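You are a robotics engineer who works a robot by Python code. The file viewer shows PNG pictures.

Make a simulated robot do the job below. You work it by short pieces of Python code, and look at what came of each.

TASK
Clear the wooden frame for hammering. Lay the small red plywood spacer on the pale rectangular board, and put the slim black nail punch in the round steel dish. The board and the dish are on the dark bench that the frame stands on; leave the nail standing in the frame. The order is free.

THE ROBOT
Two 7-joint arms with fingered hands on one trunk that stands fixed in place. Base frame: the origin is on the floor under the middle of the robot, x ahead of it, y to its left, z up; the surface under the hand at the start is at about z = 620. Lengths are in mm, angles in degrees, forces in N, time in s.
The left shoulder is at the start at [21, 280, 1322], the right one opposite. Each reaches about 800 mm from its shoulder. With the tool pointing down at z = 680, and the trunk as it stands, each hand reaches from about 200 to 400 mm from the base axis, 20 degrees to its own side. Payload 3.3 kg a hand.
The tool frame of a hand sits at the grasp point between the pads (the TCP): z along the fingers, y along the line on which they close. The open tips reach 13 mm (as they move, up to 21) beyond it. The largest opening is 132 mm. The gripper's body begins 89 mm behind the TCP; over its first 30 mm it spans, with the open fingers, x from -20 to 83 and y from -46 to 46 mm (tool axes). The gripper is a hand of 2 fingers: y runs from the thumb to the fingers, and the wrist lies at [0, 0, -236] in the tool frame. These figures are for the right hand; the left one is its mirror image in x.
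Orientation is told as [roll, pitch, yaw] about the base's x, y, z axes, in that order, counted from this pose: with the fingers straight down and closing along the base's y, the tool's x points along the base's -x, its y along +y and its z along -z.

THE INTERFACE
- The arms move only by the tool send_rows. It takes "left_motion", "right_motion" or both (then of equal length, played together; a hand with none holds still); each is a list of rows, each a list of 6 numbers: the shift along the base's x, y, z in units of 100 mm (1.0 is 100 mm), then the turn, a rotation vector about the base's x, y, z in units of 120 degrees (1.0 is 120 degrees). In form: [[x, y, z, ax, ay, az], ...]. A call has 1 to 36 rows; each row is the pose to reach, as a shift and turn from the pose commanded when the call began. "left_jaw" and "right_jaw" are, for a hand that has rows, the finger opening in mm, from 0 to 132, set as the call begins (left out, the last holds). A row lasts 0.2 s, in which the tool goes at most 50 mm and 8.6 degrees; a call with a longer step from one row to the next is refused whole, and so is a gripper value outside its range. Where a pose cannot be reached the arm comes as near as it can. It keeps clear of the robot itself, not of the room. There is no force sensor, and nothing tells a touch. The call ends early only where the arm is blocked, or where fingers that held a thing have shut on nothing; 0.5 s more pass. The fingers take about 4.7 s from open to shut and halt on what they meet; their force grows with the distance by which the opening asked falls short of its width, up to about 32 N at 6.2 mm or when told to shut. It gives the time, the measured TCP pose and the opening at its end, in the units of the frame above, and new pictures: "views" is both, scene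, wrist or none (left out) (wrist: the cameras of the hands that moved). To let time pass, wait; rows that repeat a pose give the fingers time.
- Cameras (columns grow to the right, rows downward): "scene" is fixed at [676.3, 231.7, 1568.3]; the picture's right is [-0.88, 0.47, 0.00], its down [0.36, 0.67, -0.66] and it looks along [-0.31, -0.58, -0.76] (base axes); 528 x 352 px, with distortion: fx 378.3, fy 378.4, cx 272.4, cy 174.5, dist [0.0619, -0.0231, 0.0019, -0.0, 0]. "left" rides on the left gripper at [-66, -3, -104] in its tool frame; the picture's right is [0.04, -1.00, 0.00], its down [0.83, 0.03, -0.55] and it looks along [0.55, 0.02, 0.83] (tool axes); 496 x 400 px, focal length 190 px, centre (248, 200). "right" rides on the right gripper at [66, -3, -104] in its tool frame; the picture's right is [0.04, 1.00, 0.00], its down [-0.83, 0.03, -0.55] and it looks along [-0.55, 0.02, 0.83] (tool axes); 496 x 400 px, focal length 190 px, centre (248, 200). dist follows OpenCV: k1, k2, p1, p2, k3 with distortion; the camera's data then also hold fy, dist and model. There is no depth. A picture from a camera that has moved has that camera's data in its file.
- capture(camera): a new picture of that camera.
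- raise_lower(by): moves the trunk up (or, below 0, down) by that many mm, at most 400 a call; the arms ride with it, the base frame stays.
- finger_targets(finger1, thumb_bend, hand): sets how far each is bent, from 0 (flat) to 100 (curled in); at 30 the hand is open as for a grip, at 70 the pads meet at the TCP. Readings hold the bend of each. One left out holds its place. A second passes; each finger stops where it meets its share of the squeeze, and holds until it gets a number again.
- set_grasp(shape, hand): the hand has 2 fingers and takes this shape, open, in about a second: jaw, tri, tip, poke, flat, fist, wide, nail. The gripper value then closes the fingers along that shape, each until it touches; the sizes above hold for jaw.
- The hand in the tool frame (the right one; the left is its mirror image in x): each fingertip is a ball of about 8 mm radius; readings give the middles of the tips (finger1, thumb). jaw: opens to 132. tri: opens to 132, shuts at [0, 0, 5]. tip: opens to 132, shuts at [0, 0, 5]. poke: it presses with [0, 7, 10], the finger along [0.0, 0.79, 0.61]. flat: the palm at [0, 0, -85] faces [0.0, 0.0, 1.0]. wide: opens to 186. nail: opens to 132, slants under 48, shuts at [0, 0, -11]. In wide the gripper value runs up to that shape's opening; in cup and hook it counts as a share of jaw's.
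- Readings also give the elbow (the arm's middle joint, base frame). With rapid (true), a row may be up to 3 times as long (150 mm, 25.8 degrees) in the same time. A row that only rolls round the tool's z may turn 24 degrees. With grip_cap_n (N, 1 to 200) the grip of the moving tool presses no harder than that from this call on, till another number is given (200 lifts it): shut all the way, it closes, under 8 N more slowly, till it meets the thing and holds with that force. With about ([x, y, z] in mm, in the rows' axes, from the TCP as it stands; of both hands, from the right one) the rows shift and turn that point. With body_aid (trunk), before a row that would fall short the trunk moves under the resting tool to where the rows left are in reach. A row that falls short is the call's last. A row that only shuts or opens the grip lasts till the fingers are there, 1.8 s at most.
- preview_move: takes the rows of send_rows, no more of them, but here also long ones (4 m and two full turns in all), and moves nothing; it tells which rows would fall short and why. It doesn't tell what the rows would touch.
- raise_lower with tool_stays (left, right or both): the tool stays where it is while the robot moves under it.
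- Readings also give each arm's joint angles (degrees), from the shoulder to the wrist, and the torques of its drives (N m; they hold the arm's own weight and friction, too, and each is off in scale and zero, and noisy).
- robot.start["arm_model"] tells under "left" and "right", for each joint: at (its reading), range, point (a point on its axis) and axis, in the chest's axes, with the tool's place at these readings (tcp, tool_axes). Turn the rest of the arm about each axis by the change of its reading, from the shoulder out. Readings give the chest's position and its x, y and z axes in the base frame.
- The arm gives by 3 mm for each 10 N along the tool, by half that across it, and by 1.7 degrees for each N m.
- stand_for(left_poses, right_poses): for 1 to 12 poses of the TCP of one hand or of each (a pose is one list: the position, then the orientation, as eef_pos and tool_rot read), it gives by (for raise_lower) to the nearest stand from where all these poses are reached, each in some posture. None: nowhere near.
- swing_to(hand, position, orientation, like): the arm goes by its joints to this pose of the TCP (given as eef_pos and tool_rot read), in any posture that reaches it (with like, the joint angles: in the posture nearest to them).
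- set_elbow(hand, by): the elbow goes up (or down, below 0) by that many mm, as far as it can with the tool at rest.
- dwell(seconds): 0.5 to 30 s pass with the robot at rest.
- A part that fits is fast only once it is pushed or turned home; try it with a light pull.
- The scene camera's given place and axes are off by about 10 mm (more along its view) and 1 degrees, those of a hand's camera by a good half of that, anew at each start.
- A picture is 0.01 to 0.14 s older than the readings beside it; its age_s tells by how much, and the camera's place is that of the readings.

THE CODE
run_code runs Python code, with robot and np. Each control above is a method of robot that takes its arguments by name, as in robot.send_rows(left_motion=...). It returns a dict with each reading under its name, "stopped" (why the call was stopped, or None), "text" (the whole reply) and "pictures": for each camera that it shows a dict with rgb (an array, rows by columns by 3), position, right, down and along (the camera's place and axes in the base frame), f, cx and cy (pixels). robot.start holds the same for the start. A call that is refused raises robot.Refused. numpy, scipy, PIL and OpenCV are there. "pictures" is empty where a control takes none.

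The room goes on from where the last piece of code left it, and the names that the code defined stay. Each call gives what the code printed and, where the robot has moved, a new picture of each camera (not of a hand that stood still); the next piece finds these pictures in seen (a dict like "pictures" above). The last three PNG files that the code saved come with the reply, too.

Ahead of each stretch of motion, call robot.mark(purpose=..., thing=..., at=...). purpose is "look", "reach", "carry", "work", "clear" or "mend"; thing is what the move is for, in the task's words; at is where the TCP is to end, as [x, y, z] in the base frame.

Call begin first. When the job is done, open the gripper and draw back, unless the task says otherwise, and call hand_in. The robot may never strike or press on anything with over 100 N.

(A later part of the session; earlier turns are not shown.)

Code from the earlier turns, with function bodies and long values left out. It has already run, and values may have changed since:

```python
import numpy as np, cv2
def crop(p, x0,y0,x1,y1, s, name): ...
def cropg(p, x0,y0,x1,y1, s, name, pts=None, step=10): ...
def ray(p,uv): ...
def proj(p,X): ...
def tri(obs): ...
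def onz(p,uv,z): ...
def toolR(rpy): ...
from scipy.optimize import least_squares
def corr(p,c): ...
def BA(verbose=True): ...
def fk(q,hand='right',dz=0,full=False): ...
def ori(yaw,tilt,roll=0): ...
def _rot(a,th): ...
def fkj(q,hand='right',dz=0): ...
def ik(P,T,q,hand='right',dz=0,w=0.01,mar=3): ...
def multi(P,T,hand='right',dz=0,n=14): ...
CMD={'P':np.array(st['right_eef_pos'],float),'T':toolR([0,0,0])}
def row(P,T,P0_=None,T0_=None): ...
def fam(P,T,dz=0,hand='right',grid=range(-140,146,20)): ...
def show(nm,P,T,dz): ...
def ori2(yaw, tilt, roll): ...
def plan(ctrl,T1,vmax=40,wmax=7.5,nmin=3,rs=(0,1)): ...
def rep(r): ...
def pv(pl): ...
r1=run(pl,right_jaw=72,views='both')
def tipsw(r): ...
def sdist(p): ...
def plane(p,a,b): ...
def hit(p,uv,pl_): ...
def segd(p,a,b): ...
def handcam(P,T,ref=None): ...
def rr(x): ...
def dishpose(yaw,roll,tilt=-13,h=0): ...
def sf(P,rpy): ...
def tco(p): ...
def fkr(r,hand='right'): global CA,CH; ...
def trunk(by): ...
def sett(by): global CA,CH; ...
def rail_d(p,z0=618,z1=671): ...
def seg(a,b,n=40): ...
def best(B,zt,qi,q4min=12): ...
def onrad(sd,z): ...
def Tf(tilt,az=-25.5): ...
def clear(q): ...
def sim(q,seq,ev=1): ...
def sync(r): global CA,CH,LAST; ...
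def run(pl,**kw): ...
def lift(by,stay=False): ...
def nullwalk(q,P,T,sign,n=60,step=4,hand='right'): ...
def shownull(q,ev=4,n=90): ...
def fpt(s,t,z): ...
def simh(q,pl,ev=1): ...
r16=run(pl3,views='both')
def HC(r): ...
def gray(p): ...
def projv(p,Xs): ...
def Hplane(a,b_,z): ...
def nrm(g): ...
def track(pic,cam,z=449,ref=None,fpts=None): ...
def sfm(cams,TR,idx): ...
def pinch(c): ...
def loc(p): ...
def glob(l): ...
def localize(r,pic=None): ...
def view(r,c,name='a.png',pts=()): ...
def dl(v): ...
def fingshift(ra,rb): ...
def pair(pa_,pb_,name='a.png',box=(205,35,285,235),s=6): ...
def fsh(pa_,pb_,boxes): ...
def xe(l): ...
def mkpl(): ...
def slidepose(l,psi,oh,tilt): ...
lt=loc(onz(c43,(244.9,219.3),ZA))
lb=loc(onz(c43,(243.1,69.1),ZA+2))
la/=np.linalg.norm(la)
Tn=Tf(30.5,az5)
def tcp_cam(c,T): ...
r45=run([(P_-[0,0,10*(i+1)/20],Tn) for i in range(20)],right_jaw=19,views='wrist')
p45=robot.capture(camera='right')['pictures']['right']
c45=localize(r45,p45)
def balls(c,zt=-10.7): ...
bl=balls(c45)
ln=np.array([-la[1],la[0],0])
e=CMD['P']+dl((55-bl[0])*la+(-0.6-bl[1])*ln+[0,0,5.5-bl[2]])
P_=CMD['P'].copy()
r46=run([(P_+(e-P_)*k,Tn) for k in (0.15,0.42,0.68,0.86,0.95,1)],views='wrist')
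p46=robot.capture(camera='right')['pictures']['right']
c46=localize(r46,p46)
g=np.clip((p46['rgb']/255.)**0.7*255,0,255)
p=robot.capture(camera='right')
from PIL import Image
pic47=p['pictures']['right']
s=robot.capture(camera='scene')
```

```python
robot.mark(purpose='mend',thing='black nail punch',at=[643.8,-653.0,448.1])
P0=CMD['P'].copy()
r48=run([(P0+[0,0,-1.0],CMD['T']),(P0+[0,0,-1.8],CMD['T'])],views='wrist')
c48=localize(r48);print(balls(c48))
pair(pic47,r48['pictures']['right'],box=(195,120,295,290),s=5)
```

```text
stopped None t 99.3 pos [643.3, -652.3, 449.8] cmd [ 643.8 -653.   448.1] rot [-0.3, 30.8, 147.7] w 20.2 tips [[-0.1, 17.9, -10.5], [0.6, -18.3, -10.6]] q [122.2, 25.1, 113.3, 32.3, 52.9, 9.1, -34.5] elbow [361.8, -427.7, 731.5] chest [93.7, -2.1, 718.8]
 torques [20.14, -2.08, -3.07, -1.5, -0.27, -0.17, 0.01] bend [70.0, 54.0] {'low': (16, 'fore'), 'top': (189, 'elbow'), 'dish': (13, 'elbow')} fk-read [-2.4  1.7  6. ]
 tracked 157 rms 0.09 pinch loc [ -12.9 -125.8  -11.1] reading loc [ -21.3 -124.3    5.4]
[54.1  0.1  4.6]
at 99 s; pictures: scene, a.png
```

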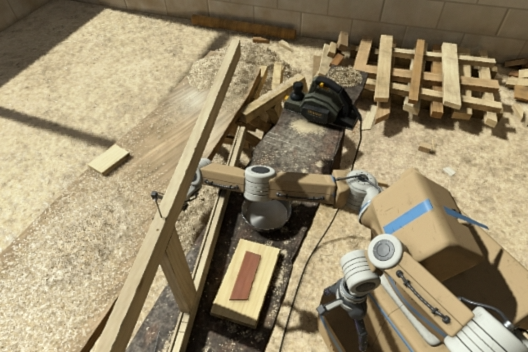

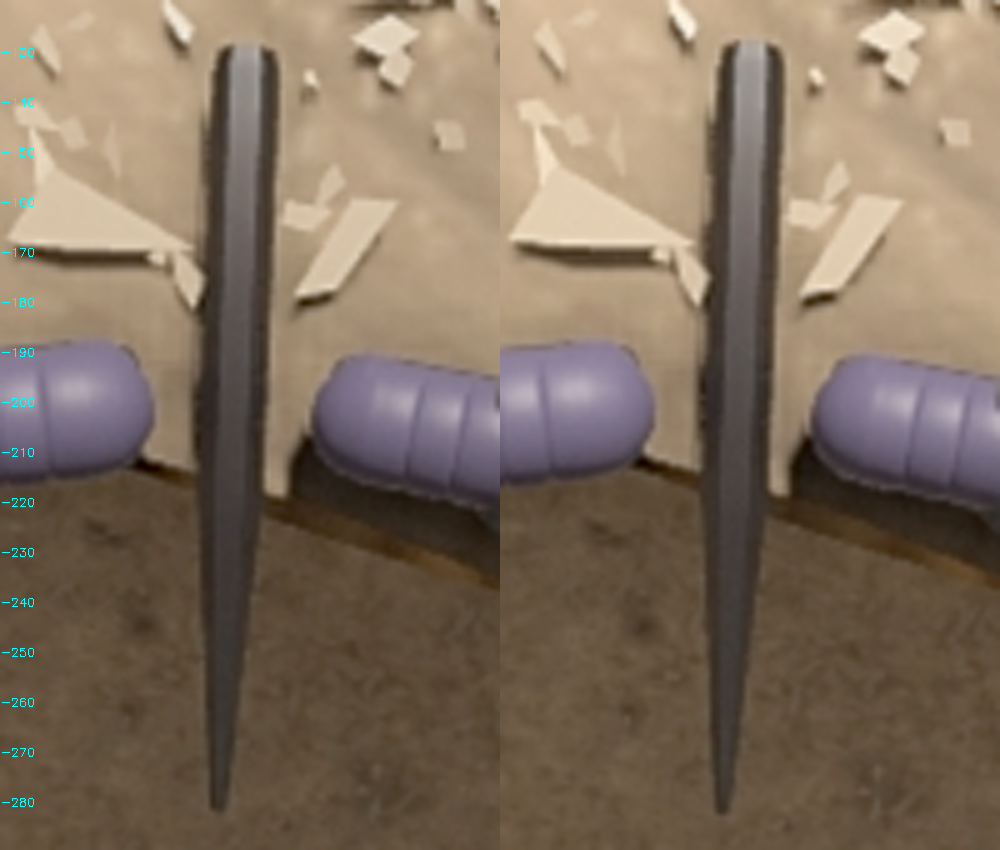

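```python
P0=CMD['P'].copy()
r49=run([(P0+[0,0,-0.8],CMD['T'])]+[(P0+[0,0,-1.0],CMD['T'])]*6,right_jaw=0,grip_cap_n=5,views='wrist')
c49=localize(r49);print(balls(c49))
pair(r48['pictures']['right'],r49['pictures']['right'],box=(195,120,295,290),s=5)
```

```text
stopped None t 101.7 pos [644.4, -652.5, 450.5] cmd [ 643.8 -653.   447.1] rot [-0.2, 30.8, 147.7] w 6.2 tips [[-0.8, 9.6, -11.9], [0.2, -10.6, -12.4]] q [121.8, 25.7, 114.0, 30.8, 52.7, 10.0, -34.1] elbow [359.9, -431.9, 727.6] chest [93.4, -1.9, 718.8]
 torques [18.61, -2.13, -2.25, -1.53, -0.16, -0.23, 0.02] bend [74.0, 88.0] {'low': (14, 'fore'), 'top': (191, 'elbow'), 'dish': (11, 'elbow')} fk-read [-2.6  2.3  3.8]
 tracked 154 rms 0.1 pinch loc [ -12.1 -125.6  -11.9] reading loc [ -21.5 -123.6    7.2]
[54.9  0.4  3.9]
at 102 s; pictures: scene, right, a.png
```

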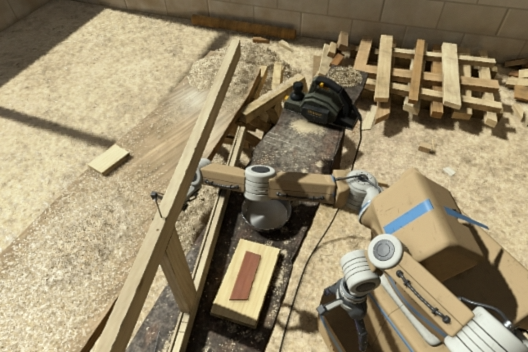

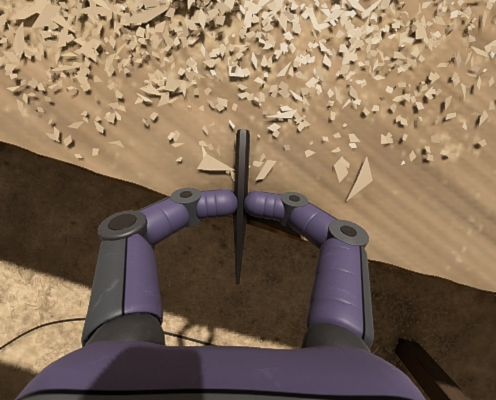

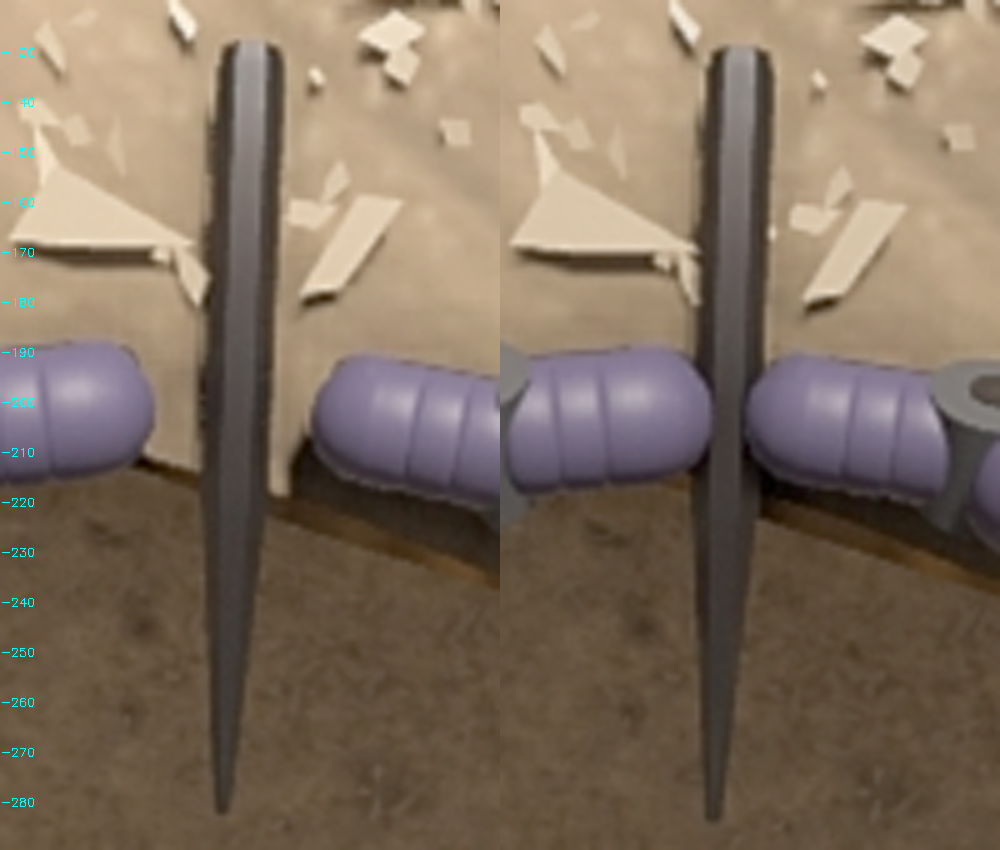

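```python
P0=CMD['P'].copy()
robot.mark(purpose='carry',thing='black nail punch',at=list(P0+[0,0,13]))
r50=run([(P0+[0,0,z],CMD['T']) for z in (2.5,5,8,11,13)],views='wrist')
c50=localize(r50);print(balls(c50))
pair(r49['pictures']['right'],r50['pictures']['right'],box=(195,120,295,290),s=5)
```

```text
stopped None t 103.1 pos [644.6, -653.2, 460.3] cmd [ 643.8 -653.   460.1] rot [-0.3, 30.8, 147.7] w 4.1 tips [[-0.5, 8.9, -11.1], [0.2, -10.6, -12.4]] q [123.5, 25.7, 113.1, 31.0, 53.9, 10.6, -34.1] elbow [360.0, -429.6, 735.6] chest [93.7, -2.2, 718.7]
 torques [21.36, -2.41, -3.22, -1.56, -0.44, -0.29, 0.0] bend [74.0, 59.0] {'low': (25, 'fore'), 'top': (184, 'elbow'), 'dish': (19, 'elbow')} fk-read [-2.6  2.1  6.8]
 tracked 168 rms 0.09 pinch loc [ -11.7 -126.1   -0. ] reading loc [ -20.6 -123.8   16.7]
[55.4 -0.1 15.7]
at 103 s; pictures: scene, right, a.png
```

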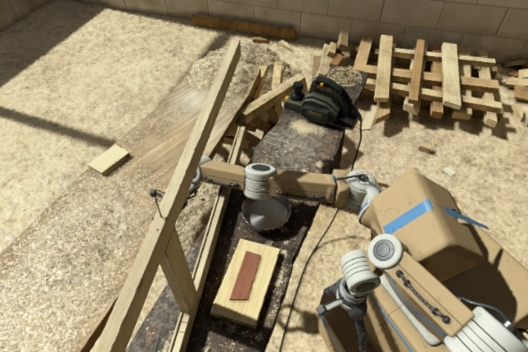

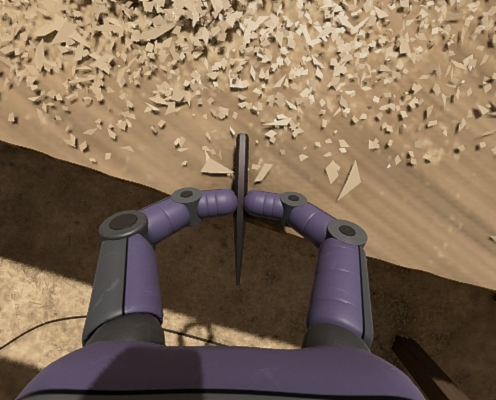

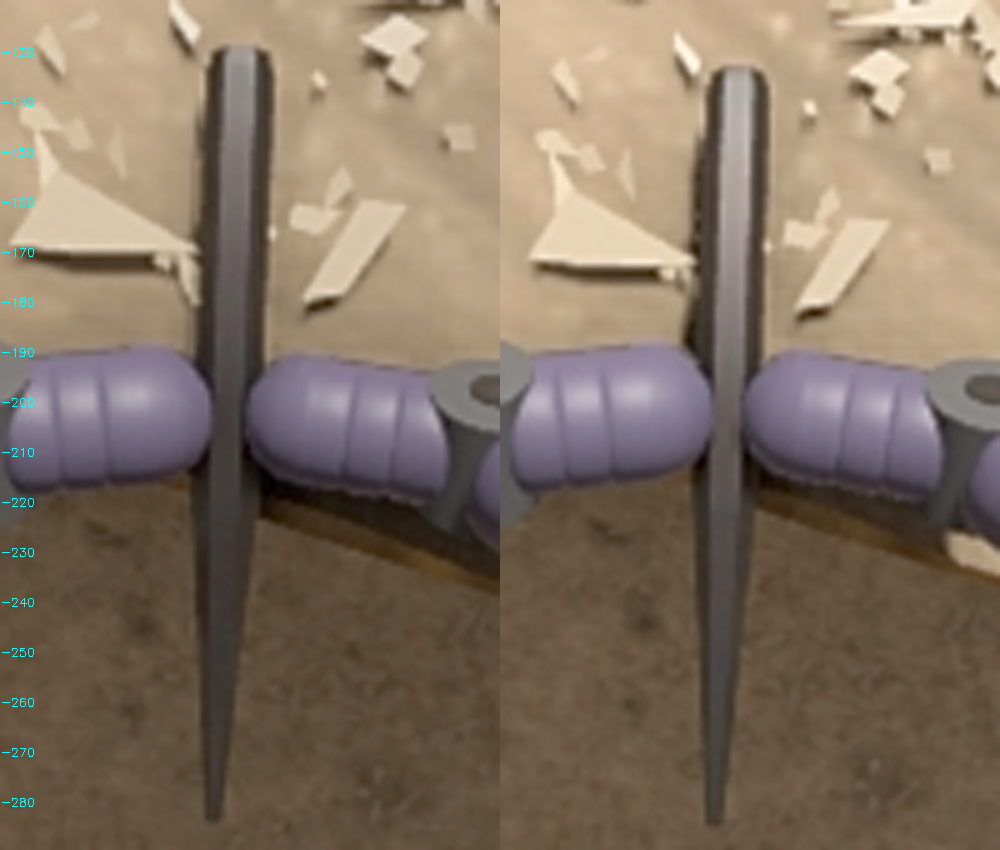

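```python
def ends(pic,x0=234,x1=252):
    g=pic['rgb'].astype(float)
    # redness (r-b)/(r+b): slab/floor are brown, punch is grey
    rb=(g[...,0]-g[...,2])/(g[...,0]+g[...,2]+1)
    return rb,g
for nm,r_,c_ in (('48',r48,c48),('49',r49,c49),('50',r50,c50)):
    pic=r_['pictures']['right'];rb,g=ends(pic)
    print(nm,'butt',[(v,int((g[v,242:245,0]-g[v,242:245,2]).mean())) for v in range(125,137)])
    print(nm,'pt',[(v,round(rb[v,236:241].min(),2)) for v in range(278,290)])
    print(' proj lt,lb',proj(c_,glob(lt)),proj(c_,glob(lb)), 'cam',(loc(np.array(c_['position']))-lt)@la,(loc(np.array(c_['position']))-lt)[2])
pair(r50['pictures']['right'],seen['right'],box=(215,120,275,295),s=6)
```

```text
48 butt [(125, 66), (126, 63), (127, 52), (128, 36), (129, 22), (130, 16), (131, 15), (132, 14), (133, 13), (134, 12), (135, 10), (136, 10)]
48 pt [(278, np.float64(0.2)), (279, np.float64(0.22)), (280, np.float64(0.26)), (281, np.float64(0.27)), (282, np.float64(0.27)), (283, np.float64(0.26)), (284, np.float64(0.3)), (285, np.float64(0.31)), (286, np.float64(0.3)), (287, np.float64(0.32)), (288, np.float64(0.3)), (289, np.float64(0.31))]
 proj lt,lb [238.9 281.7] [244.9 126.8] cam 59.56908841962543 123.84366185754061
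49 butt [(125, 61), (126, 62), (127, 60), (128, 49), (129, 32), (130, 19), (131, 15), (132, 14), (133, 13), (134, 12), (135, 11), (136, 10)]
49 pt [(278, np.float64(0.18)), (279, np.float64(0.19)), (280, np.float64(0.2)), (281, np.float64(0.22)), (282, np.float64(0.24)), (283, np.float64(0.28)), (284, np.float64(0.28)), (285, np.float64(0.26)), (286, np.float64(0.3)), (287, np.float64(0.32)), (288, np.float64(0.32)), (289, np.float64(0.32))]
 proj lt,lb [239.4 283.3] [245.4 127.6] cam 60.42625507954027 123.08195767763073
50 butt [(125, 65), (126, 65), (127, 65), (128, 66), (129, 68), (130, 69), (131, 66), (132, 56), (133, 39), (134, 24), (135, 17), (136, 16)]
50 pt [(278, np.float64(0.16)), (279, np.float64(0.16)), (280, np.float64(0.17)), (281, np.float64(0.18)), (282, np.float64(0.19)), (283, np.float64(0.23)), (284, np.float64(0.29)), (285, np.float64(0.26)), (286, np.float64(0.27)), (287, np.float64(0.3)), (288, np.float64(0.31)), (289, np.float64(0.31))]
 proj lt,lb [239.2 276.2] [244.7 134.1] cam 60.88671720680907 134.93146964953553
at 103 s; pictures: a.png
```

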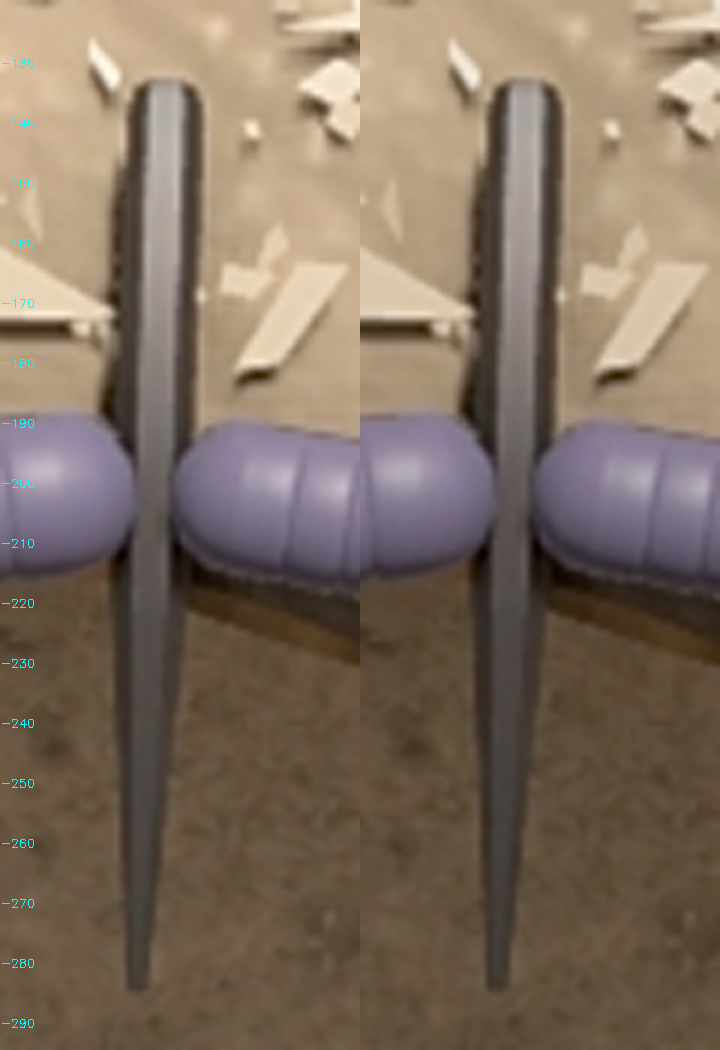

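```python
from scipy.ndimage import map_coordinates, gaussian_filter1d
def edges(pic,v0,v1,uc):
    g=pic['rgb'].astype(float)[...,0]
    us=np.arange(-13,13.01,0.05);prof=np.mean([map_coordinates(g,[np.full_like(us,v),uc(v)+us],order=3) for v in range(v0,v1)],0)
    d=np.gradient(prof,0.05)
    L=us[(us<-1)][np.argmin(d[us<-1])];R=us[us>1][np.argmax(d[us>1])]
    return L,R,prof
pics={'47':pic47,'48':r48['pictures']['right'],'49':r49['pictures']['right'],'50':r50['pictures']['right'],'50b':robot.capture(camera='right')['pictures']['right']}
for k,pic in pics.items():
    uc=(lambda v:244.6-(v-128)*6/154) if k in('47','48') else (lambda v:242.6-(v-128)*5/154)
    o=4 if k.startswith('50') else 0
    out=[]
    for v0,v1 in ((132+o,141+o),(150,158),(164,170),(226,232),(236,244),(250,258),(264,272)):
        L,R,_=edges(pic,v0,v1,uc);out.append((v0,round(L,2),round(R,2),round(R-L,2)))
    print(k,[tuple(float(x) for x in o_) for o_ in out])
pair(pics['48'],pics['50'],box=(210,175,275,240),s=9,name='b.png')
```

```text
47 [(132.0, -7.35, 6.15, 13.5), (150.0, -9.1, 6.05, 15.15), (164.0, -7.5, 6.3, 13.8), (226.0, -6.15, 5.35, 11.5), (236.0, -5.65, 4.35, 10.0), (250.0, -4.15, 3.45, 7.6), (264.0, -3.35, 2.3, 5.65)]
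48 [(132.0, -6.45, 7.15, 13.6), (150.0, -8.0, 7.05, 15.05), (164.0, -8.55, 7.3, 15.85), (226.0, -5.2, 6.2, 11.4), (236.0, -4.7, 5.25, 9.95), (250.0, -3.25, 4.1, 7.35), (264.0, -2.6, 3.2, 5.8)]
49 [(132.0, -6.65, 7.05, 13.7), (150.0, -7.1, 6.85, 13.95), (164.0, -7.95, 7.0, 14.95), (226.0, -5.95, 6.0, 11.95), (236.0, -5.45, 4.9, 10.35), (250.0, -4.0, 3.8, 7.8), (264.0, -3.45, 2.55, 6.0)]
50 [(136.0, -6.5, 6.2, 12.7), (150.0, -8.55, 6.55, 15.1), (164.0, -8.8, 6.1, 14.9), (226.0, -5.8, 5.75, 11.55), (236.0, -5.4, 4.7, 10.1), (250.0, -3.95, 3.85, 7.8), (264.0, -3.3, 2.6, 5.9)]
50b [(136.0, -6.5, 6.2, 12.7), (150.0, -8.55, 6.55, 15.1), (164.0, -8.8, 6.1, 14.9), (226.0, -5.85, 5.7, 11.55), (236.0, -5.4, 4.7, 10.1), (250.0, -3.95, 3.9, 7.85), (264.0, -3.35, 2.65, 6.0)]
at 103 s; pictures: b.png
```

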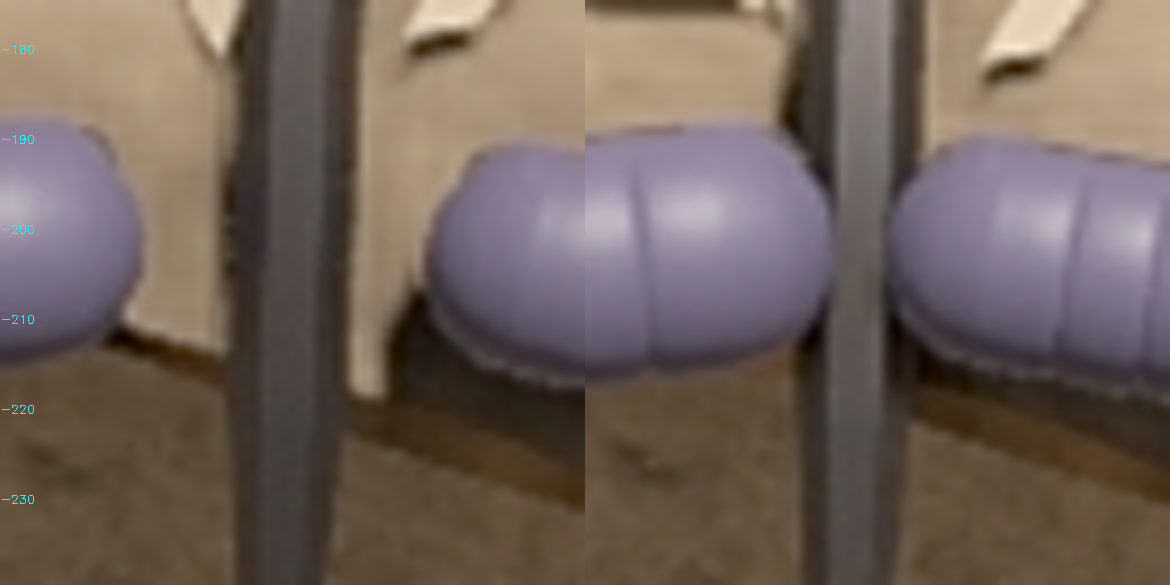

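```python
pl_=robot.capture(camera='left')['pictures']['left']
Image.fromarray(pl_['rgb']).resize((992,800),Image.LANCZOS).save('a.png')
names=[k for k,v in globals().items() if isinstance(v,dict) and 'pictures' in v and 'right' in v.get('pictures',{}) and 'right_width' in v]
for k in names:
    v=globals()[k];print(k,v['time'],v['right_shape'],v['right_width'],v['right_bend'],v['right_fingertips'],v['right_eef_pos'])
```

```text
st 0.0 jaw 132.2 [30.0, 30.0] [[0.1, 74.0, 4.3], [0.3, -73.5, 4.8]] [400.7, -416.3, 1142.2]
r1 2.6 jaw 71.9 [48.0, 48.0] [[-0.3, 44.4, 5.7], [-0.2, -44.7, 5.0]] [552.6, -369.5, 1071.9]
r2 4.0 jaw 59.0 [52.0, 52.0] [[-1.0, 36.7, 4.8], [0.5, -37.8, 4.9]] [564.7, -353.7, 1012.5]
r3 5.6 jaw 40.9 [57.0, 58.0] [[0.1, 29.3, 5.7], [0.2, -27.7, 4.4]] [564.8, -353.8, 1012.6]
r4 8.6 jaw 40.9 [58.0, 58.0] [[0.1, 29.3, 5.7], [0.2, -27.7, 4.4]] [493.7, -232.1, 940.1]
r6 13.3 jaw 41.0 [58.0, 58.0] [[0.1, 29.3, 5.7], [0.2, -27.7, 4.4]] [504.3, -221.2, 654.1]
r7 14.8 jaw 60.6 [53.0, 51.0] [[-0.6, 36.0, 5.4], [-0.4, -41.5, 5.3]] [506.8, -222.5, 655.1]
r10 23.0 jaw 30.4 [61.0, 61.0] [[-0.2, 23.0, 5.8], [0.1, -23.6, 4.8]] [601.0, -251.5, 1049.2]
r11 24.9 jaw 21.6 [63.0, 63.0] [[-0.4, 18.4, 5.8], [0.6, -19.3, 5.3]] [609.5, -248.9, 1013.3]
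r12 26.4 jaw 3.3 [72.0, 70.0] [[-0.7, 4.2, 3.1], [-0.3, -5.3, 1.0]] [609.6, -249.3, 1013.4]
LAST 103.1 nail 4.1 [74.0, 59.0] [[-0.5, 8.9, -11.1], [0.2, -10.6, -12.4]] [644.6, -653.2, 460.3]
r14 32.7 jaw 17.7 [64.0, 65.0] [[-0.5, 17.3, 5.4], [0.8, -17.6, 5.2]] [435.2, -421.8, 989.6]
r16 39.4 jaw 17.7 [64.0, 65.0] [[-0.5, 17.3, 5.4], [0.8, -17.6, 5.2]] [638.1, -508.9, 652.2]
r19 47.1 jaw 17.7 [64.0, 65.0] [[-0.5, 17.3, 5.4], [0.8, -17.6, 5.2]] [694.3, -532.3, 564.7]
r21 52.5 jaw 17.7 [64.0, 65.0] [[-0.5, 17.3, 5.4], [0.8, -17.6, 5.2]] [708.3, -543.2, 486.9]
r22 53.5 jaw 11.4 [67.0, 67.0] [[0.2, 13.0, 4.8], [-0.2, -13.7, 4.3]] [714.9, -547.4, 465.2]
r23 54.0 jaw 11.5 [67.0, 67.0] [[0.2, 13.0, 4.8], [-0.2, -13.7, 4.3]] [715.8, -547.0, 461.4]
r24 55.7 jaw 0.0 [70.0, 70.0] [[-0.1, 7.1, 5.1], [-0.5, -7.3, 4.6]] [715.8, -547.2, 461.1]
r25 56.8 jaw 0.0 [70.0, 70.0] [[-0.1, 7.1, 5.1], [-0.5, -7.3, 4.6]] [705.4, -542.0, 462.2]
r26 58.4 jaw 0.0 [70.0, 70.0] [[-0.1, 7.1, 5.1], [-0.5, -7.3, 4.6]] [693.5, -536.8, 461.3]
r27 59.4 jaw 14.7 [65.0, 66.0] [[-0.1, 16.2, 4.3], [0.2, -15.7, 4.6]] [693.2, -536.5, 462.6]
r28 60.8 jaw 10.9 [67.0, 67.0] [[0.8, 14.0, 4.2], [-0.6, -14.0, 5.8]] [712.8, -546.2, 459.9]
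r29 61.6 jaw 3.3 [69.0, 70.0] [[-0.1, 10.5, 4.6], [-0.1, -10.2, 5.1]] [714.8, -547.9, 460.0]
r30 63.3 jaw 3.3 [69.0, 70.0] [[-0.1, 10.5, 4.6], [-0.6, -8.9, 4.8]] [714.4, -546.8, 470.5]
r31 64.7 jaw 0.0 [70.0, 70.0] [[0.7, 7.0, 6.0], [0.4, -6.3, 4.9]] [727.0, -554.1, 507.1]
r32 66.6 jaw 13.6 [65.0, 66.0] [[0.3, 14.7, 5.1], [0.1, -14.9, 5.7]] [710.9, -545.7, 462.0]
r33 68.1 jaw 1.0 [69.0, 70.0] [[0.2, 9.8, 5.2], [0.3, -9.2, 4.9]] [710.5, -544.2, 460.5]
r34 71.1 jaw 1.0 [69.0, 70.0] [[0.2, 9.8, 5.2], [0.3, -9.2, 4.9]] [678.0, -565.8, 462.2]
r35 72.1 jaw 17.6 [65.0, 64.0] [[0.3, 17.6, 4.8], [0.0, -17.5, 3.3]] [678.1, -565.7, 462.1]
r36 74.9 jaw 13.4 [66.0, 66.0] [[0.0, 15.4, 4.7], [-0.6, -16.7, 4.7]] [712.0, -585.2, 464.5]
r37 75.5 jaw 13.5 [66.0, 66.0] [[0.0, 15.4, 4.7], [0.4, -14.9, 4.8]] [711.9, -584.2, 464.8]
r38 77.3 jaw 2.2 [70.0, 70.0] [[0.1, 8.1, 3.6], [-0.2, -7.6, 4.9]] [711.1, -584.8, 465.5]
r39 78.6 jaw 0.1 [71.0, 70.0] [[0.0, 7.0, 4.7], [0.4, -5.8, 3.7]] [711.5, -585.7, 473.2]
r40 80.7 jaw 15.3 [66.0, 66.0] [[0.3, 15.2, 4.3], [0.0, -16.6, 5.6]] [679.4, -566.9, 459.7]
r41 81.9 jaw 0.2 [69.0, 70.0] [[0.1, 10.2, 5.5], [0.3, -8.0, 5.3]] [679.3, -566.9, 459.7]
r42 86.2 jaw 0.3 [68.0, 70.0] [[0.1, 10.8, 5.8], [0.4, -7.1, 5.2]] [609.8, -629.2, 460.4]
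r43 87.3 jaw 17.9 [64.0, 65.0] [[-0.2, 18.3, 4.4], [0.5, -17.3, 5.3]] [609.8, -629.2, 460.3]
r45 97.3 nail 20.1 [70.0, 54.0] [[-0.1, 17.9, -10.5], [0.6, -18.3, -10.6]] [642.1, -653.4, 476.8]
r46 98.8 nail 20.1 [70.0, 54.0] [[-0.1, 17.9, -10.5], [0.6, -18.3, -10.6]] [642.9, -652.3, 450.1]
r48 99.3 nail 20.2 [70.0, 54.0] [[-0.1, 17.9, -10.5], [0.6, -18.3, -10.6]] [643.3, -652.3, 449.8]
r49 101.7 nail 6.2 [74.0, 88.0] [[-0.8, 9.6, -11.9], [0.2, -10.6, -12.4]] [644.4, -652.5, 450.5]
r50 103.1 nail 4.1 [74.0, 59.0] [[-0.5, 8.9, -11.1], [0.2, -10.6, -12.4]] [644.6, -653.2, 460.3]
r_ 103.1 nail 4.1 [74.0, 59.0] [[-0.5, 8.9, -11.1], [0.2, -10.6, -12.4]] [644.6, -653.2, 460.3]
at 103 s; pictures: a.png
```

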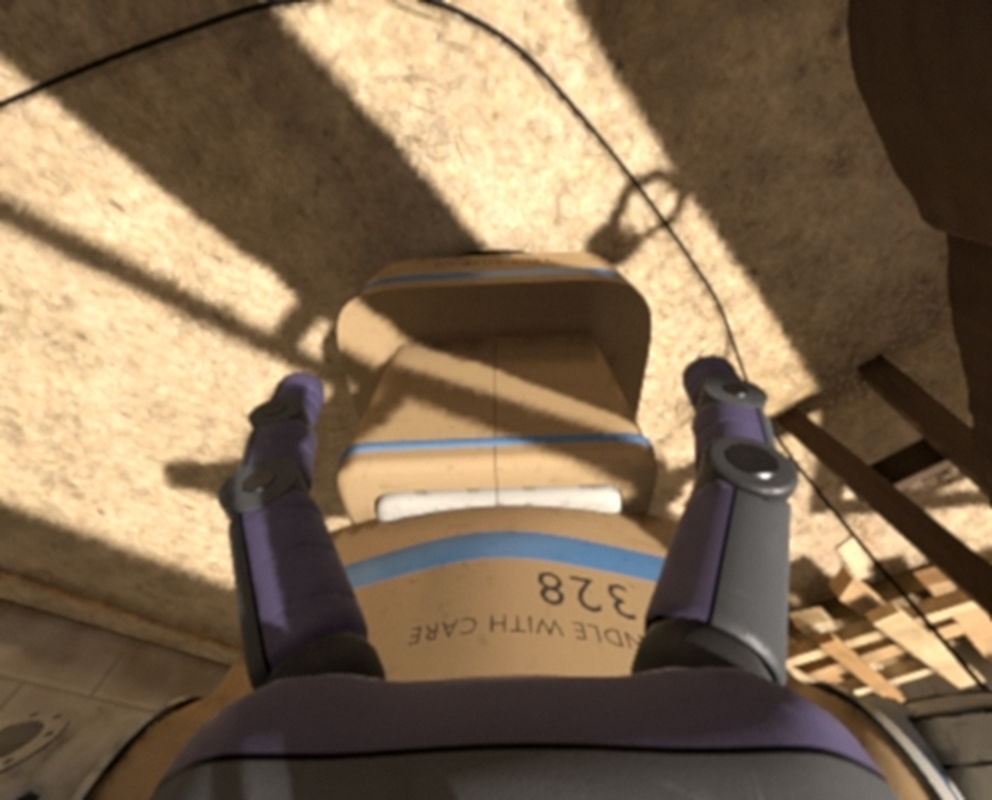

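```python
def en(p,box,s,g=0.6):
    return cv2.resize(np.clip((p['rgb'][box[1]:box[3],box[0]:box[2]]/255.)**g*255,0,255).astype(np.uint8),None,fx=s,fy=s,interpolation=cv2.INTER_CUBIC)
Image.fromarray(np.vstack([en(r45['pictures']['right'],(170,175,320,235),7),en(r50['pictures']['right'],(170,175,320,235),7)])).save('a.png')
Image.fromarray(np.hstack([en(r16['pictures']['right'],(195,155,295,265),5),en(r1['pictures']['right'],(160,155,330,265),5)])).save('b.png')
Image.fromarray(en(r46['pictures']['right'],(150,110,350,300),5,1)).save('c.png')
```

```text
at 103 s; pictures: a.png, b.png, c.png
```

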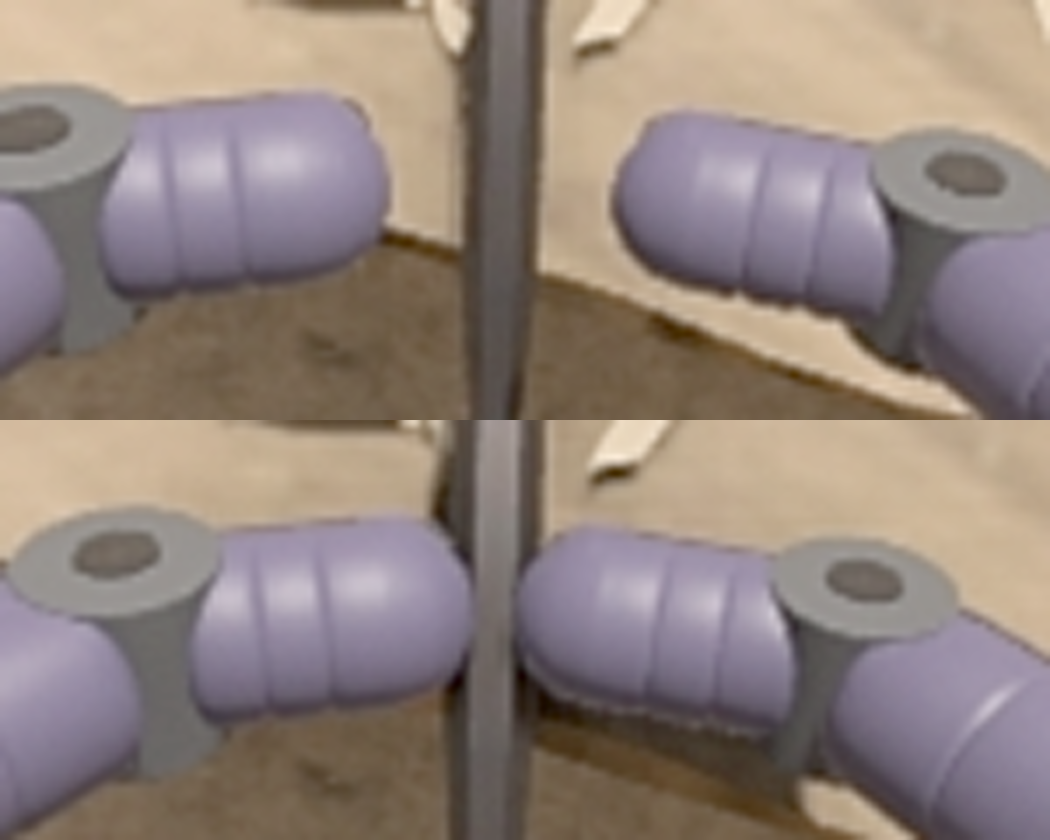

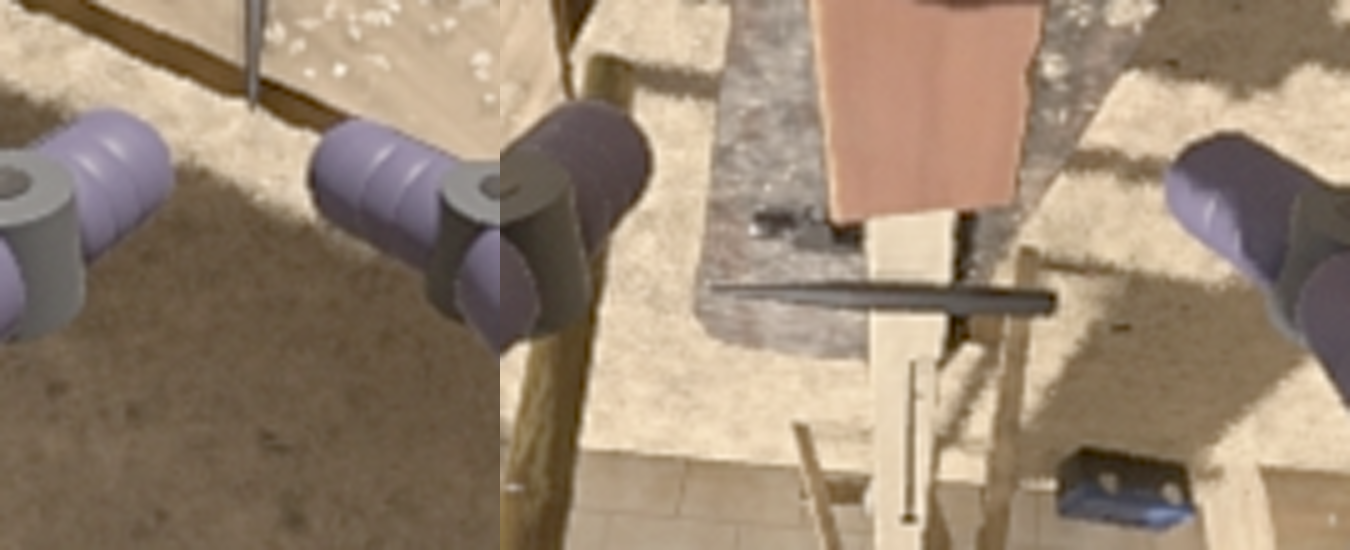

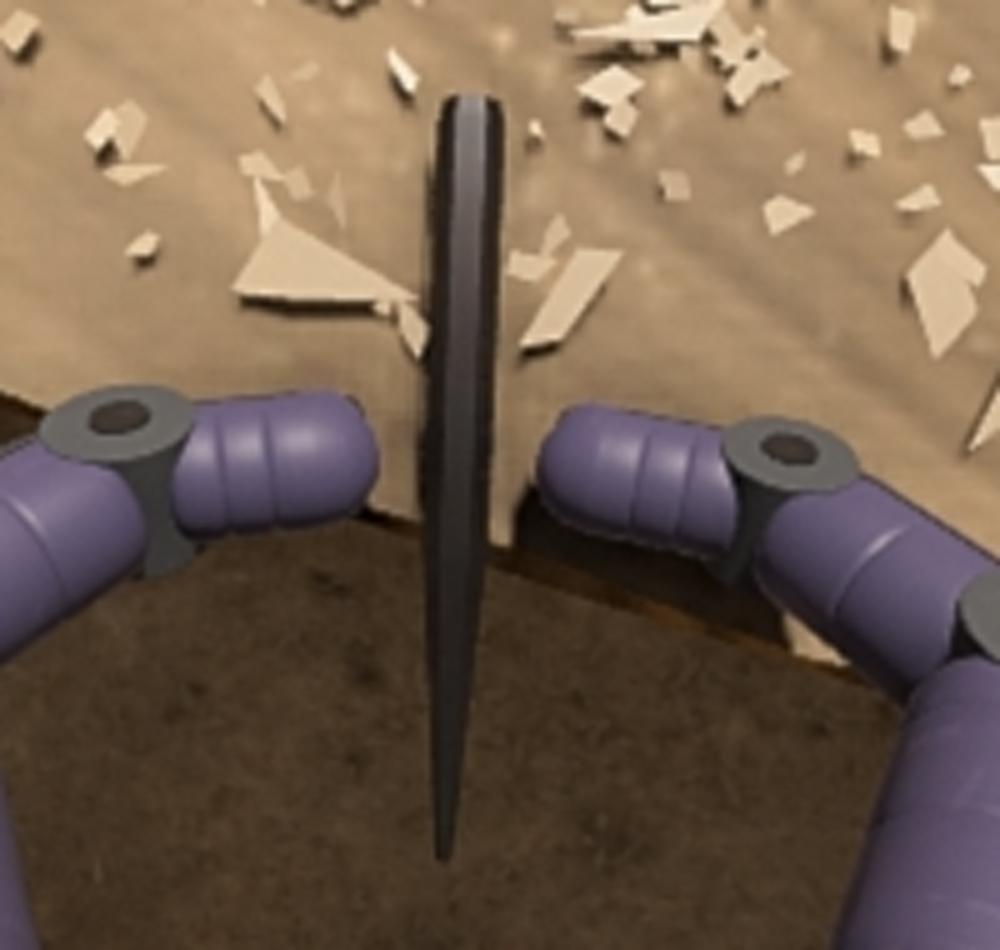

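```python
def endsv(c,d0,h,th):
    # point at 55 mm from the tip is at local (d0,h); th = butt-down angle
    a=la*np.cos(th)+np.array([0,0,-np.sin(th)]);u=la*np.sin(th)+np.array([0,0,np.cos(th)])
    m=lt+la*d0+[0,0,h]
    return np.array([proj(c,glob(m-55*a))[1],proj(c,glob(m+44*a+3.3*u))[1]]),(m+45.5*a)[2]
base,_=endsv(c49,55,0,0);off=np.array([283.7,128.4])-base;print(base,off)
for th in (-10,-5,0,3,5,7,9,11):
    s=least_squares(lambda x:endsv(c50,x[0],x[1],np.radians(th))[0]+off-[284.3,132.8],[55,8])
    print(th,s.x,'butt h',round(endsv(c50,*s.x,np.radians(th))[1],1))
print(balls(c49),balls(c50))
# ball silhouettes
for k in ('48','49','50'):
    g=pics[k]['rgb'].astype(float);b=(g[...,2]-g[...,1])/(g[...,2]+g[...,1])
    print(k,np.round(b[201:204,220:265].mean(0)*100).astype(int))
```

```text
[283.3 129.9] [ 0.4 -1.5]
-10 [50.9 14.6] butt h 22.5
-5 [52.3 11.3] butt h 15.3
0 [53.7  8.9] butt h 8.9
3 [54.5  8. ] butt h 5.6
5 [55.1  7.5] butt h 3.6
7 [55.7  7.2] butt h 1.7
9 [56.3  7.1] butt h -0.0
11 [56.9  7.1] butt h -1.6
[54.9  0.4  3.9] [55.4 -0.1 15.7]
code90:13: RuntimeWarning: invalid value encountered in divide
  g=pics[k]['rgb'].astype(float);b=(g[...,2]-g[...,1])/(g[...,2]+g[...,1])
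48 [ 13  14  14  14  12   4  -6 -13 -16 -15 -15 -15 -14 -13 -18 -17  -8  -1
  -1  -2  -2  -2  -1  -2  -2  -3  -5 -13 -18 -12 -12 -14 -15 -15 -14 -13
 -10  -5   8  12  13  14  14  14  14]
49 [ 8  8  9  9  9 10 11 11 12 13 13 13 14 14 14 13 11 10  4 -2 -2 -2 -1  8
 12 12 14 14 14 14 14 14 14 14 13 12 11 10 10  9  8  7  7  7  9]
50 [ 9  9  9 10 10 11 11 12 12 13 13 13 13 14 14 14 12  9  3 -2 -3 -2 -1  5
 11 13 14 14 15 14 14 14 13 13 13 12 11 11 10  9  9  8  8 10 13]
at 103 s; pictures: none, as the robot has not moved
```

```python
r51=robot.dwell(seconds=3);sync(r51)
pic51=robot.capture(camera='right')['pictures']['right']
c51=localize(r51,pic51);print(balls(c51))
def meas(pic):
    g=pic['rgb'].astype(float)+1e-3
    b=((g[...,2]-g[...,1])/(g[...,2]+g[...,1]))[200:205].mean(0)
    us=np.arange(215,270,0.02);bb=np.interp(us,np.arange(len(b)),b);m=us[bb<0.06]
    return (round(m.min(),2),round(m.max(),2),'gap mm',round((m.max()-m.min())*119/190,2)) if len(m) else None
def shift(pa,pb,box):
    a=cv2.cvtColor(pa['rgb'],cv2.COLOR_RGB2GRAY).astype(np.float32);b=cv2.cvtColor(pb['rgb'],cv2.COLOR_RGB2GRAY).astype(np.float32)
    W=np.array([[1,0,box[0]],[0,1,box[1]]],np.float32)
    cc,W=cv2.findTransformECC(a[box[1]:box[3],box[0]:box[2]].copy(),b,W,cv2.MOTION_TRANSLATION,(3,100,1e-5),None,1)
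    return round(float(W[0,2]-box[0]),2),round(float(W[1,2]-box[1]),2),round(cc,3)
print(meas(pics['49']),meas(pics['50']),meas(pic51))
print('butt',shift(pics['50'],pic51,(237,128,251,140)),'point',shift(pics['50'],pic51,(231,275,245,290)))
pair(pics['50'],pic51,box=(195,120,295,290),s=5)
```

```text
stopped None t 106.1 pos [644.4, -653.3, 460.1] cmd [ 643.8 -653.   460.1] rot [-0.3, 30.8, 147.7] w 4.1 tips [[-0.5, 8.9, -11.1], [0.2, -10.6, -12.4]] q [123.4, 25.7, 113.1, 31.1, 53.9, 10.6, -34.1] elbow [360.0, -429.6, 735.6] chest [93.7, -2.2, 718.7]
 torques [21.03, -2.05, -3.01, -1.85, -0.48, -0.24, 0.02] bend [74.0, 59.0] {'low': (24, 'fore'), 'top': (185, 'elbow'), 'dish': (18, 'elbow')} fk-read [-3.3  1.9  5.7]
 tracked 168 rms 0.1 pinch loc [ -11.8 -126.3   -0.2] reading loc [ -20.8 -124.    16.5]
[55.3 -0.2 15.6]
(np.float64(237.66), np.float64(242.8), 'gap mm', np.float64(3.22)) (np.float64(237.5), np.float64(243.16), 'gap mm', np.float64(3.54)) (np.float64(237.58), np.float64(243.08), 'gap mm', np.float64(3.44))
butt (0.0, 0.02, 1.0) point (-0.0, -0.03, 0.993)
at 106 s; pictures: scene, a.png
```

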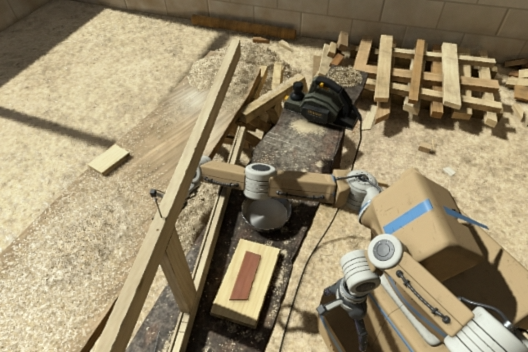

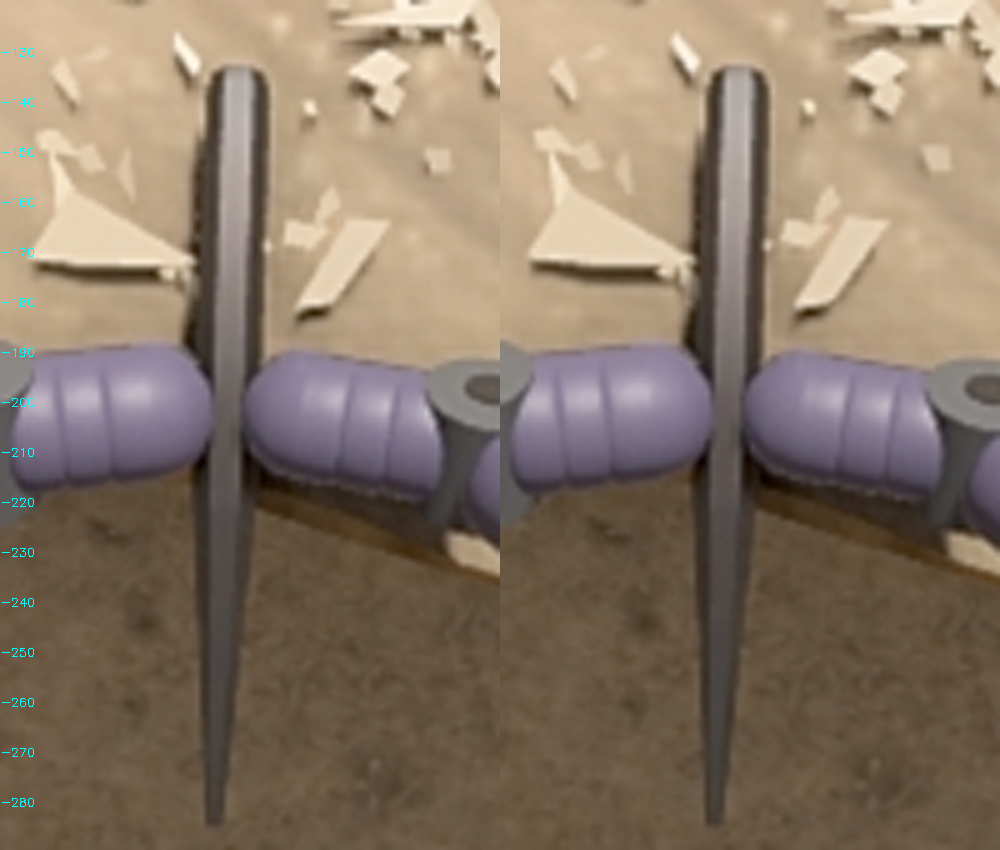

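```python
P0=CMD['P'].copy()
robot.mark(purpose='mend',thing='black nail punch',at=list(P0+[0,0,-9.3]))
r52=run([(P0+[0,0,z],CMD['T']) for z in (-2,-4.5,-6.5,-8,-8.8,-9.3)],right_jaw=0,views='wrist')
pic52=r52['pictures']['right']
c52=localize(r52);print(balls(c52),meas(pic52),'flat would be',endsv(c52,55,0,0)[0]+off)
print('butt',shift(pics['50'],pic52,(237,128,251,140)),'point',shift(pics['50'],pic52,(231,275,245,290)))
pair(pic51,pic52,box=(195,120,295,290),s=5)
```

```text
stopped None t 107.5 pos [644.4, -651.8, 451.8] cmd [ 643.8 -653.   450.8] rot [-0.3, 30.8, 147.7] w 4.1 tips [[-0.5, 8.9, -11.1], [0.2, -10.6, -12.4]] q [122.3, 25.6, 113.4, 31.0, 53.2, 9.9, -33.9] elbow [358.5, -430.5, 730.4] chest [93.6, -2.1, 718.8]
 torques [18.86, -2.0, -2.92, -1.38, -0.23, -0.13, 0.03] bend [74.0, 59.0] {'low': (18, 'fore'), 'top': (189, 'elbow'), 'dish': (14, 'elbow')} fk-read [-2.6  1.2  6.4]
 tracked 160 rms 0.09 pinch loc [ -11.9 -125.7   -8.5] reading loc [ -21.4 -122.7    8.2]
[55.1  0.3  7.2] (np.float64(238.32), np.float64(242.52), 'gap mm', np.float64(2.63)) flat would be [281.7 130.5]
butt (0.28, -3.83, 0.952) point (-0.06, -4.19, 0.847)
at 108 s; pictures: scene, right, a.png
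```

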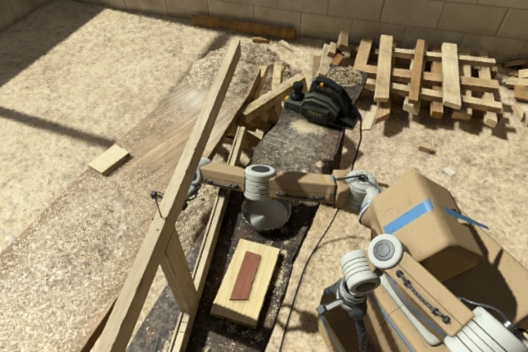

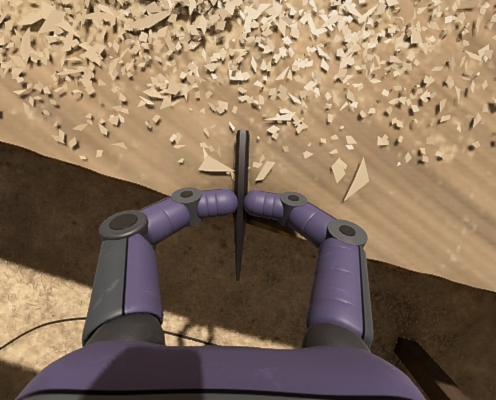

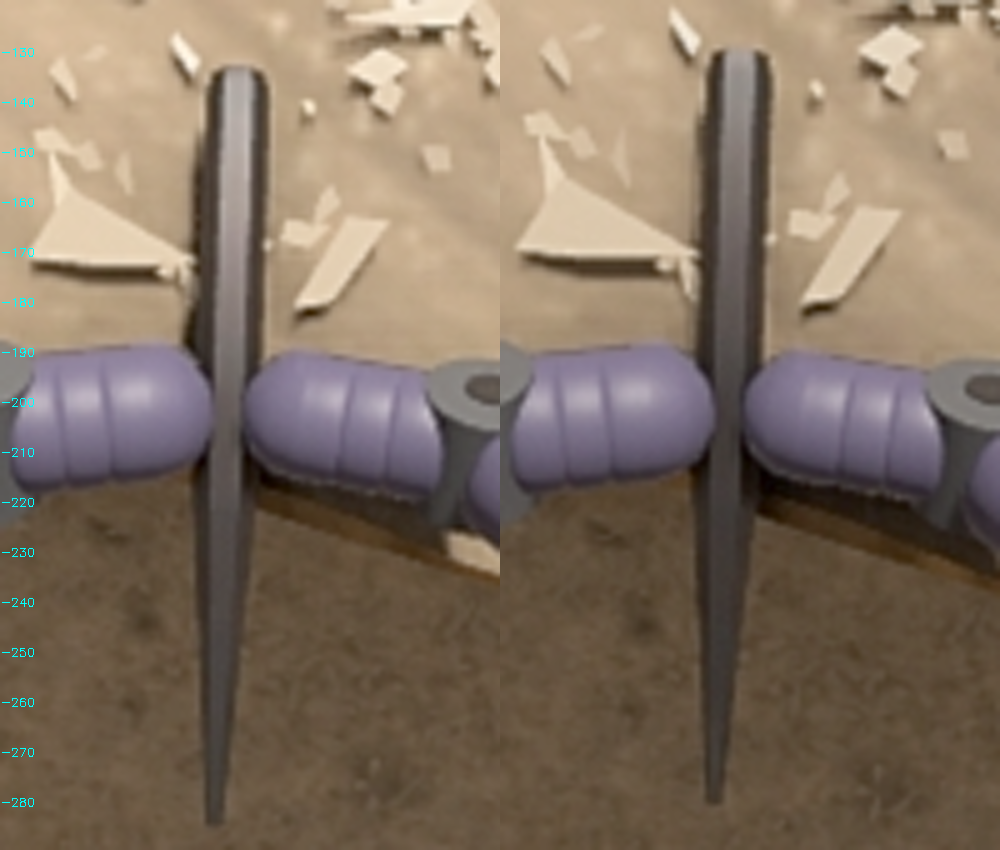

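```python
P0=CMD['P'].copy()
r53=run([(P0+[0,0,z],CMD['T']) for z in (-0.6,-1.1,-1.5)],views='wrist')
pic53=r53['pictures']['right']
c53=localize(r53);print(balls(c53),meas(pic53),'flat would be',endsv(c53,55,0,0)[0]+off)
print('butt',shift(pic52,pic53,(237,124,251,136)),'point',shift(pic52,pic53,(231,271,245,286)))
for nm,pp in (('48',pics['48']),('49',pics['49']),('50',pics['50']),('52',pic52),('53',pic53)):
    print(nm,meas(pp),'discs',shift(pic51,pp,(178,190,196,200)) if nm!='48' else '',shift(pic51,pp,(284,194,302,204)) if nm!='48' else '')
pair(pic52,pic53,box=(195,120,295,290),s=5)
```

```text
stopped None t 108.3 pos [644.2, -652.5, 452.0] cmd [ 643.8 -653.   449.3] rot [-0.3, 30.8, 147.7] w 4.4 tips [[-0.5, 8.9, -11.1], [0.2, -10.6, -12.4]] q [122.1, 25.5, 113.3, 31.3, 53.1, 9.6, -34.0] elbow [359.8, -426.6, 730.6] chest [93.4, -1.9, 718.9]
 torques [16.64, -1.03, -2.37, -1.08, 0.25, 0.34, 0.03] bend [74.0, 59.0] {'low': (17, 'fore'), 'top': (189, 'elbow'), 'dish': (13, 'elbow')} fk-read [-3.4  1.6  4.9]
 tracked 158 rms 0.09 pinch loc [ -12.4 -125.7   -9.3] reading loc [ -21.3 -123.4    8.4]
[54.7  0.2  6.4] (np.float64(237.88), np.float64(242.42), 'gap mm', np.float64(2.84)) flat would be [281.5 129.4]
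butt (0.05, -0.65, 0.994) point (-0.27, 0.28, 0.971)
48 (np.float64(224.66), np.float64(257.9), 'gap mm', np.float64(20.82)) discs  
49 (np.float64(237.66), np.float64(242.8), 'gap mm', np.float64(3.22)) discs (-0.55, 0.2, 0.988) (0.87, 0.35, 0.982)
50 (np.float64(237.5), np.float64(243.16), 'gap mm', np.float64(3.54)) discs (0.05, -0.02, 0.998) (-0.01, 0.02, 0.999)
52 (np.float64(238.32), np.float64(242.52), 'gap mm', np.float64(2.63)) discs (0.03, 0.01, 0.998) (0.05, 0.0, 0.998)
53 (np.float64(237.88), np.float64(242.42), 'gap mm', np.float64(2.84)) discs (-0.19, 0.03, 0.992) (0.09, 0.1, 0.993)
at 108 s; pictures: scene, a.png
```

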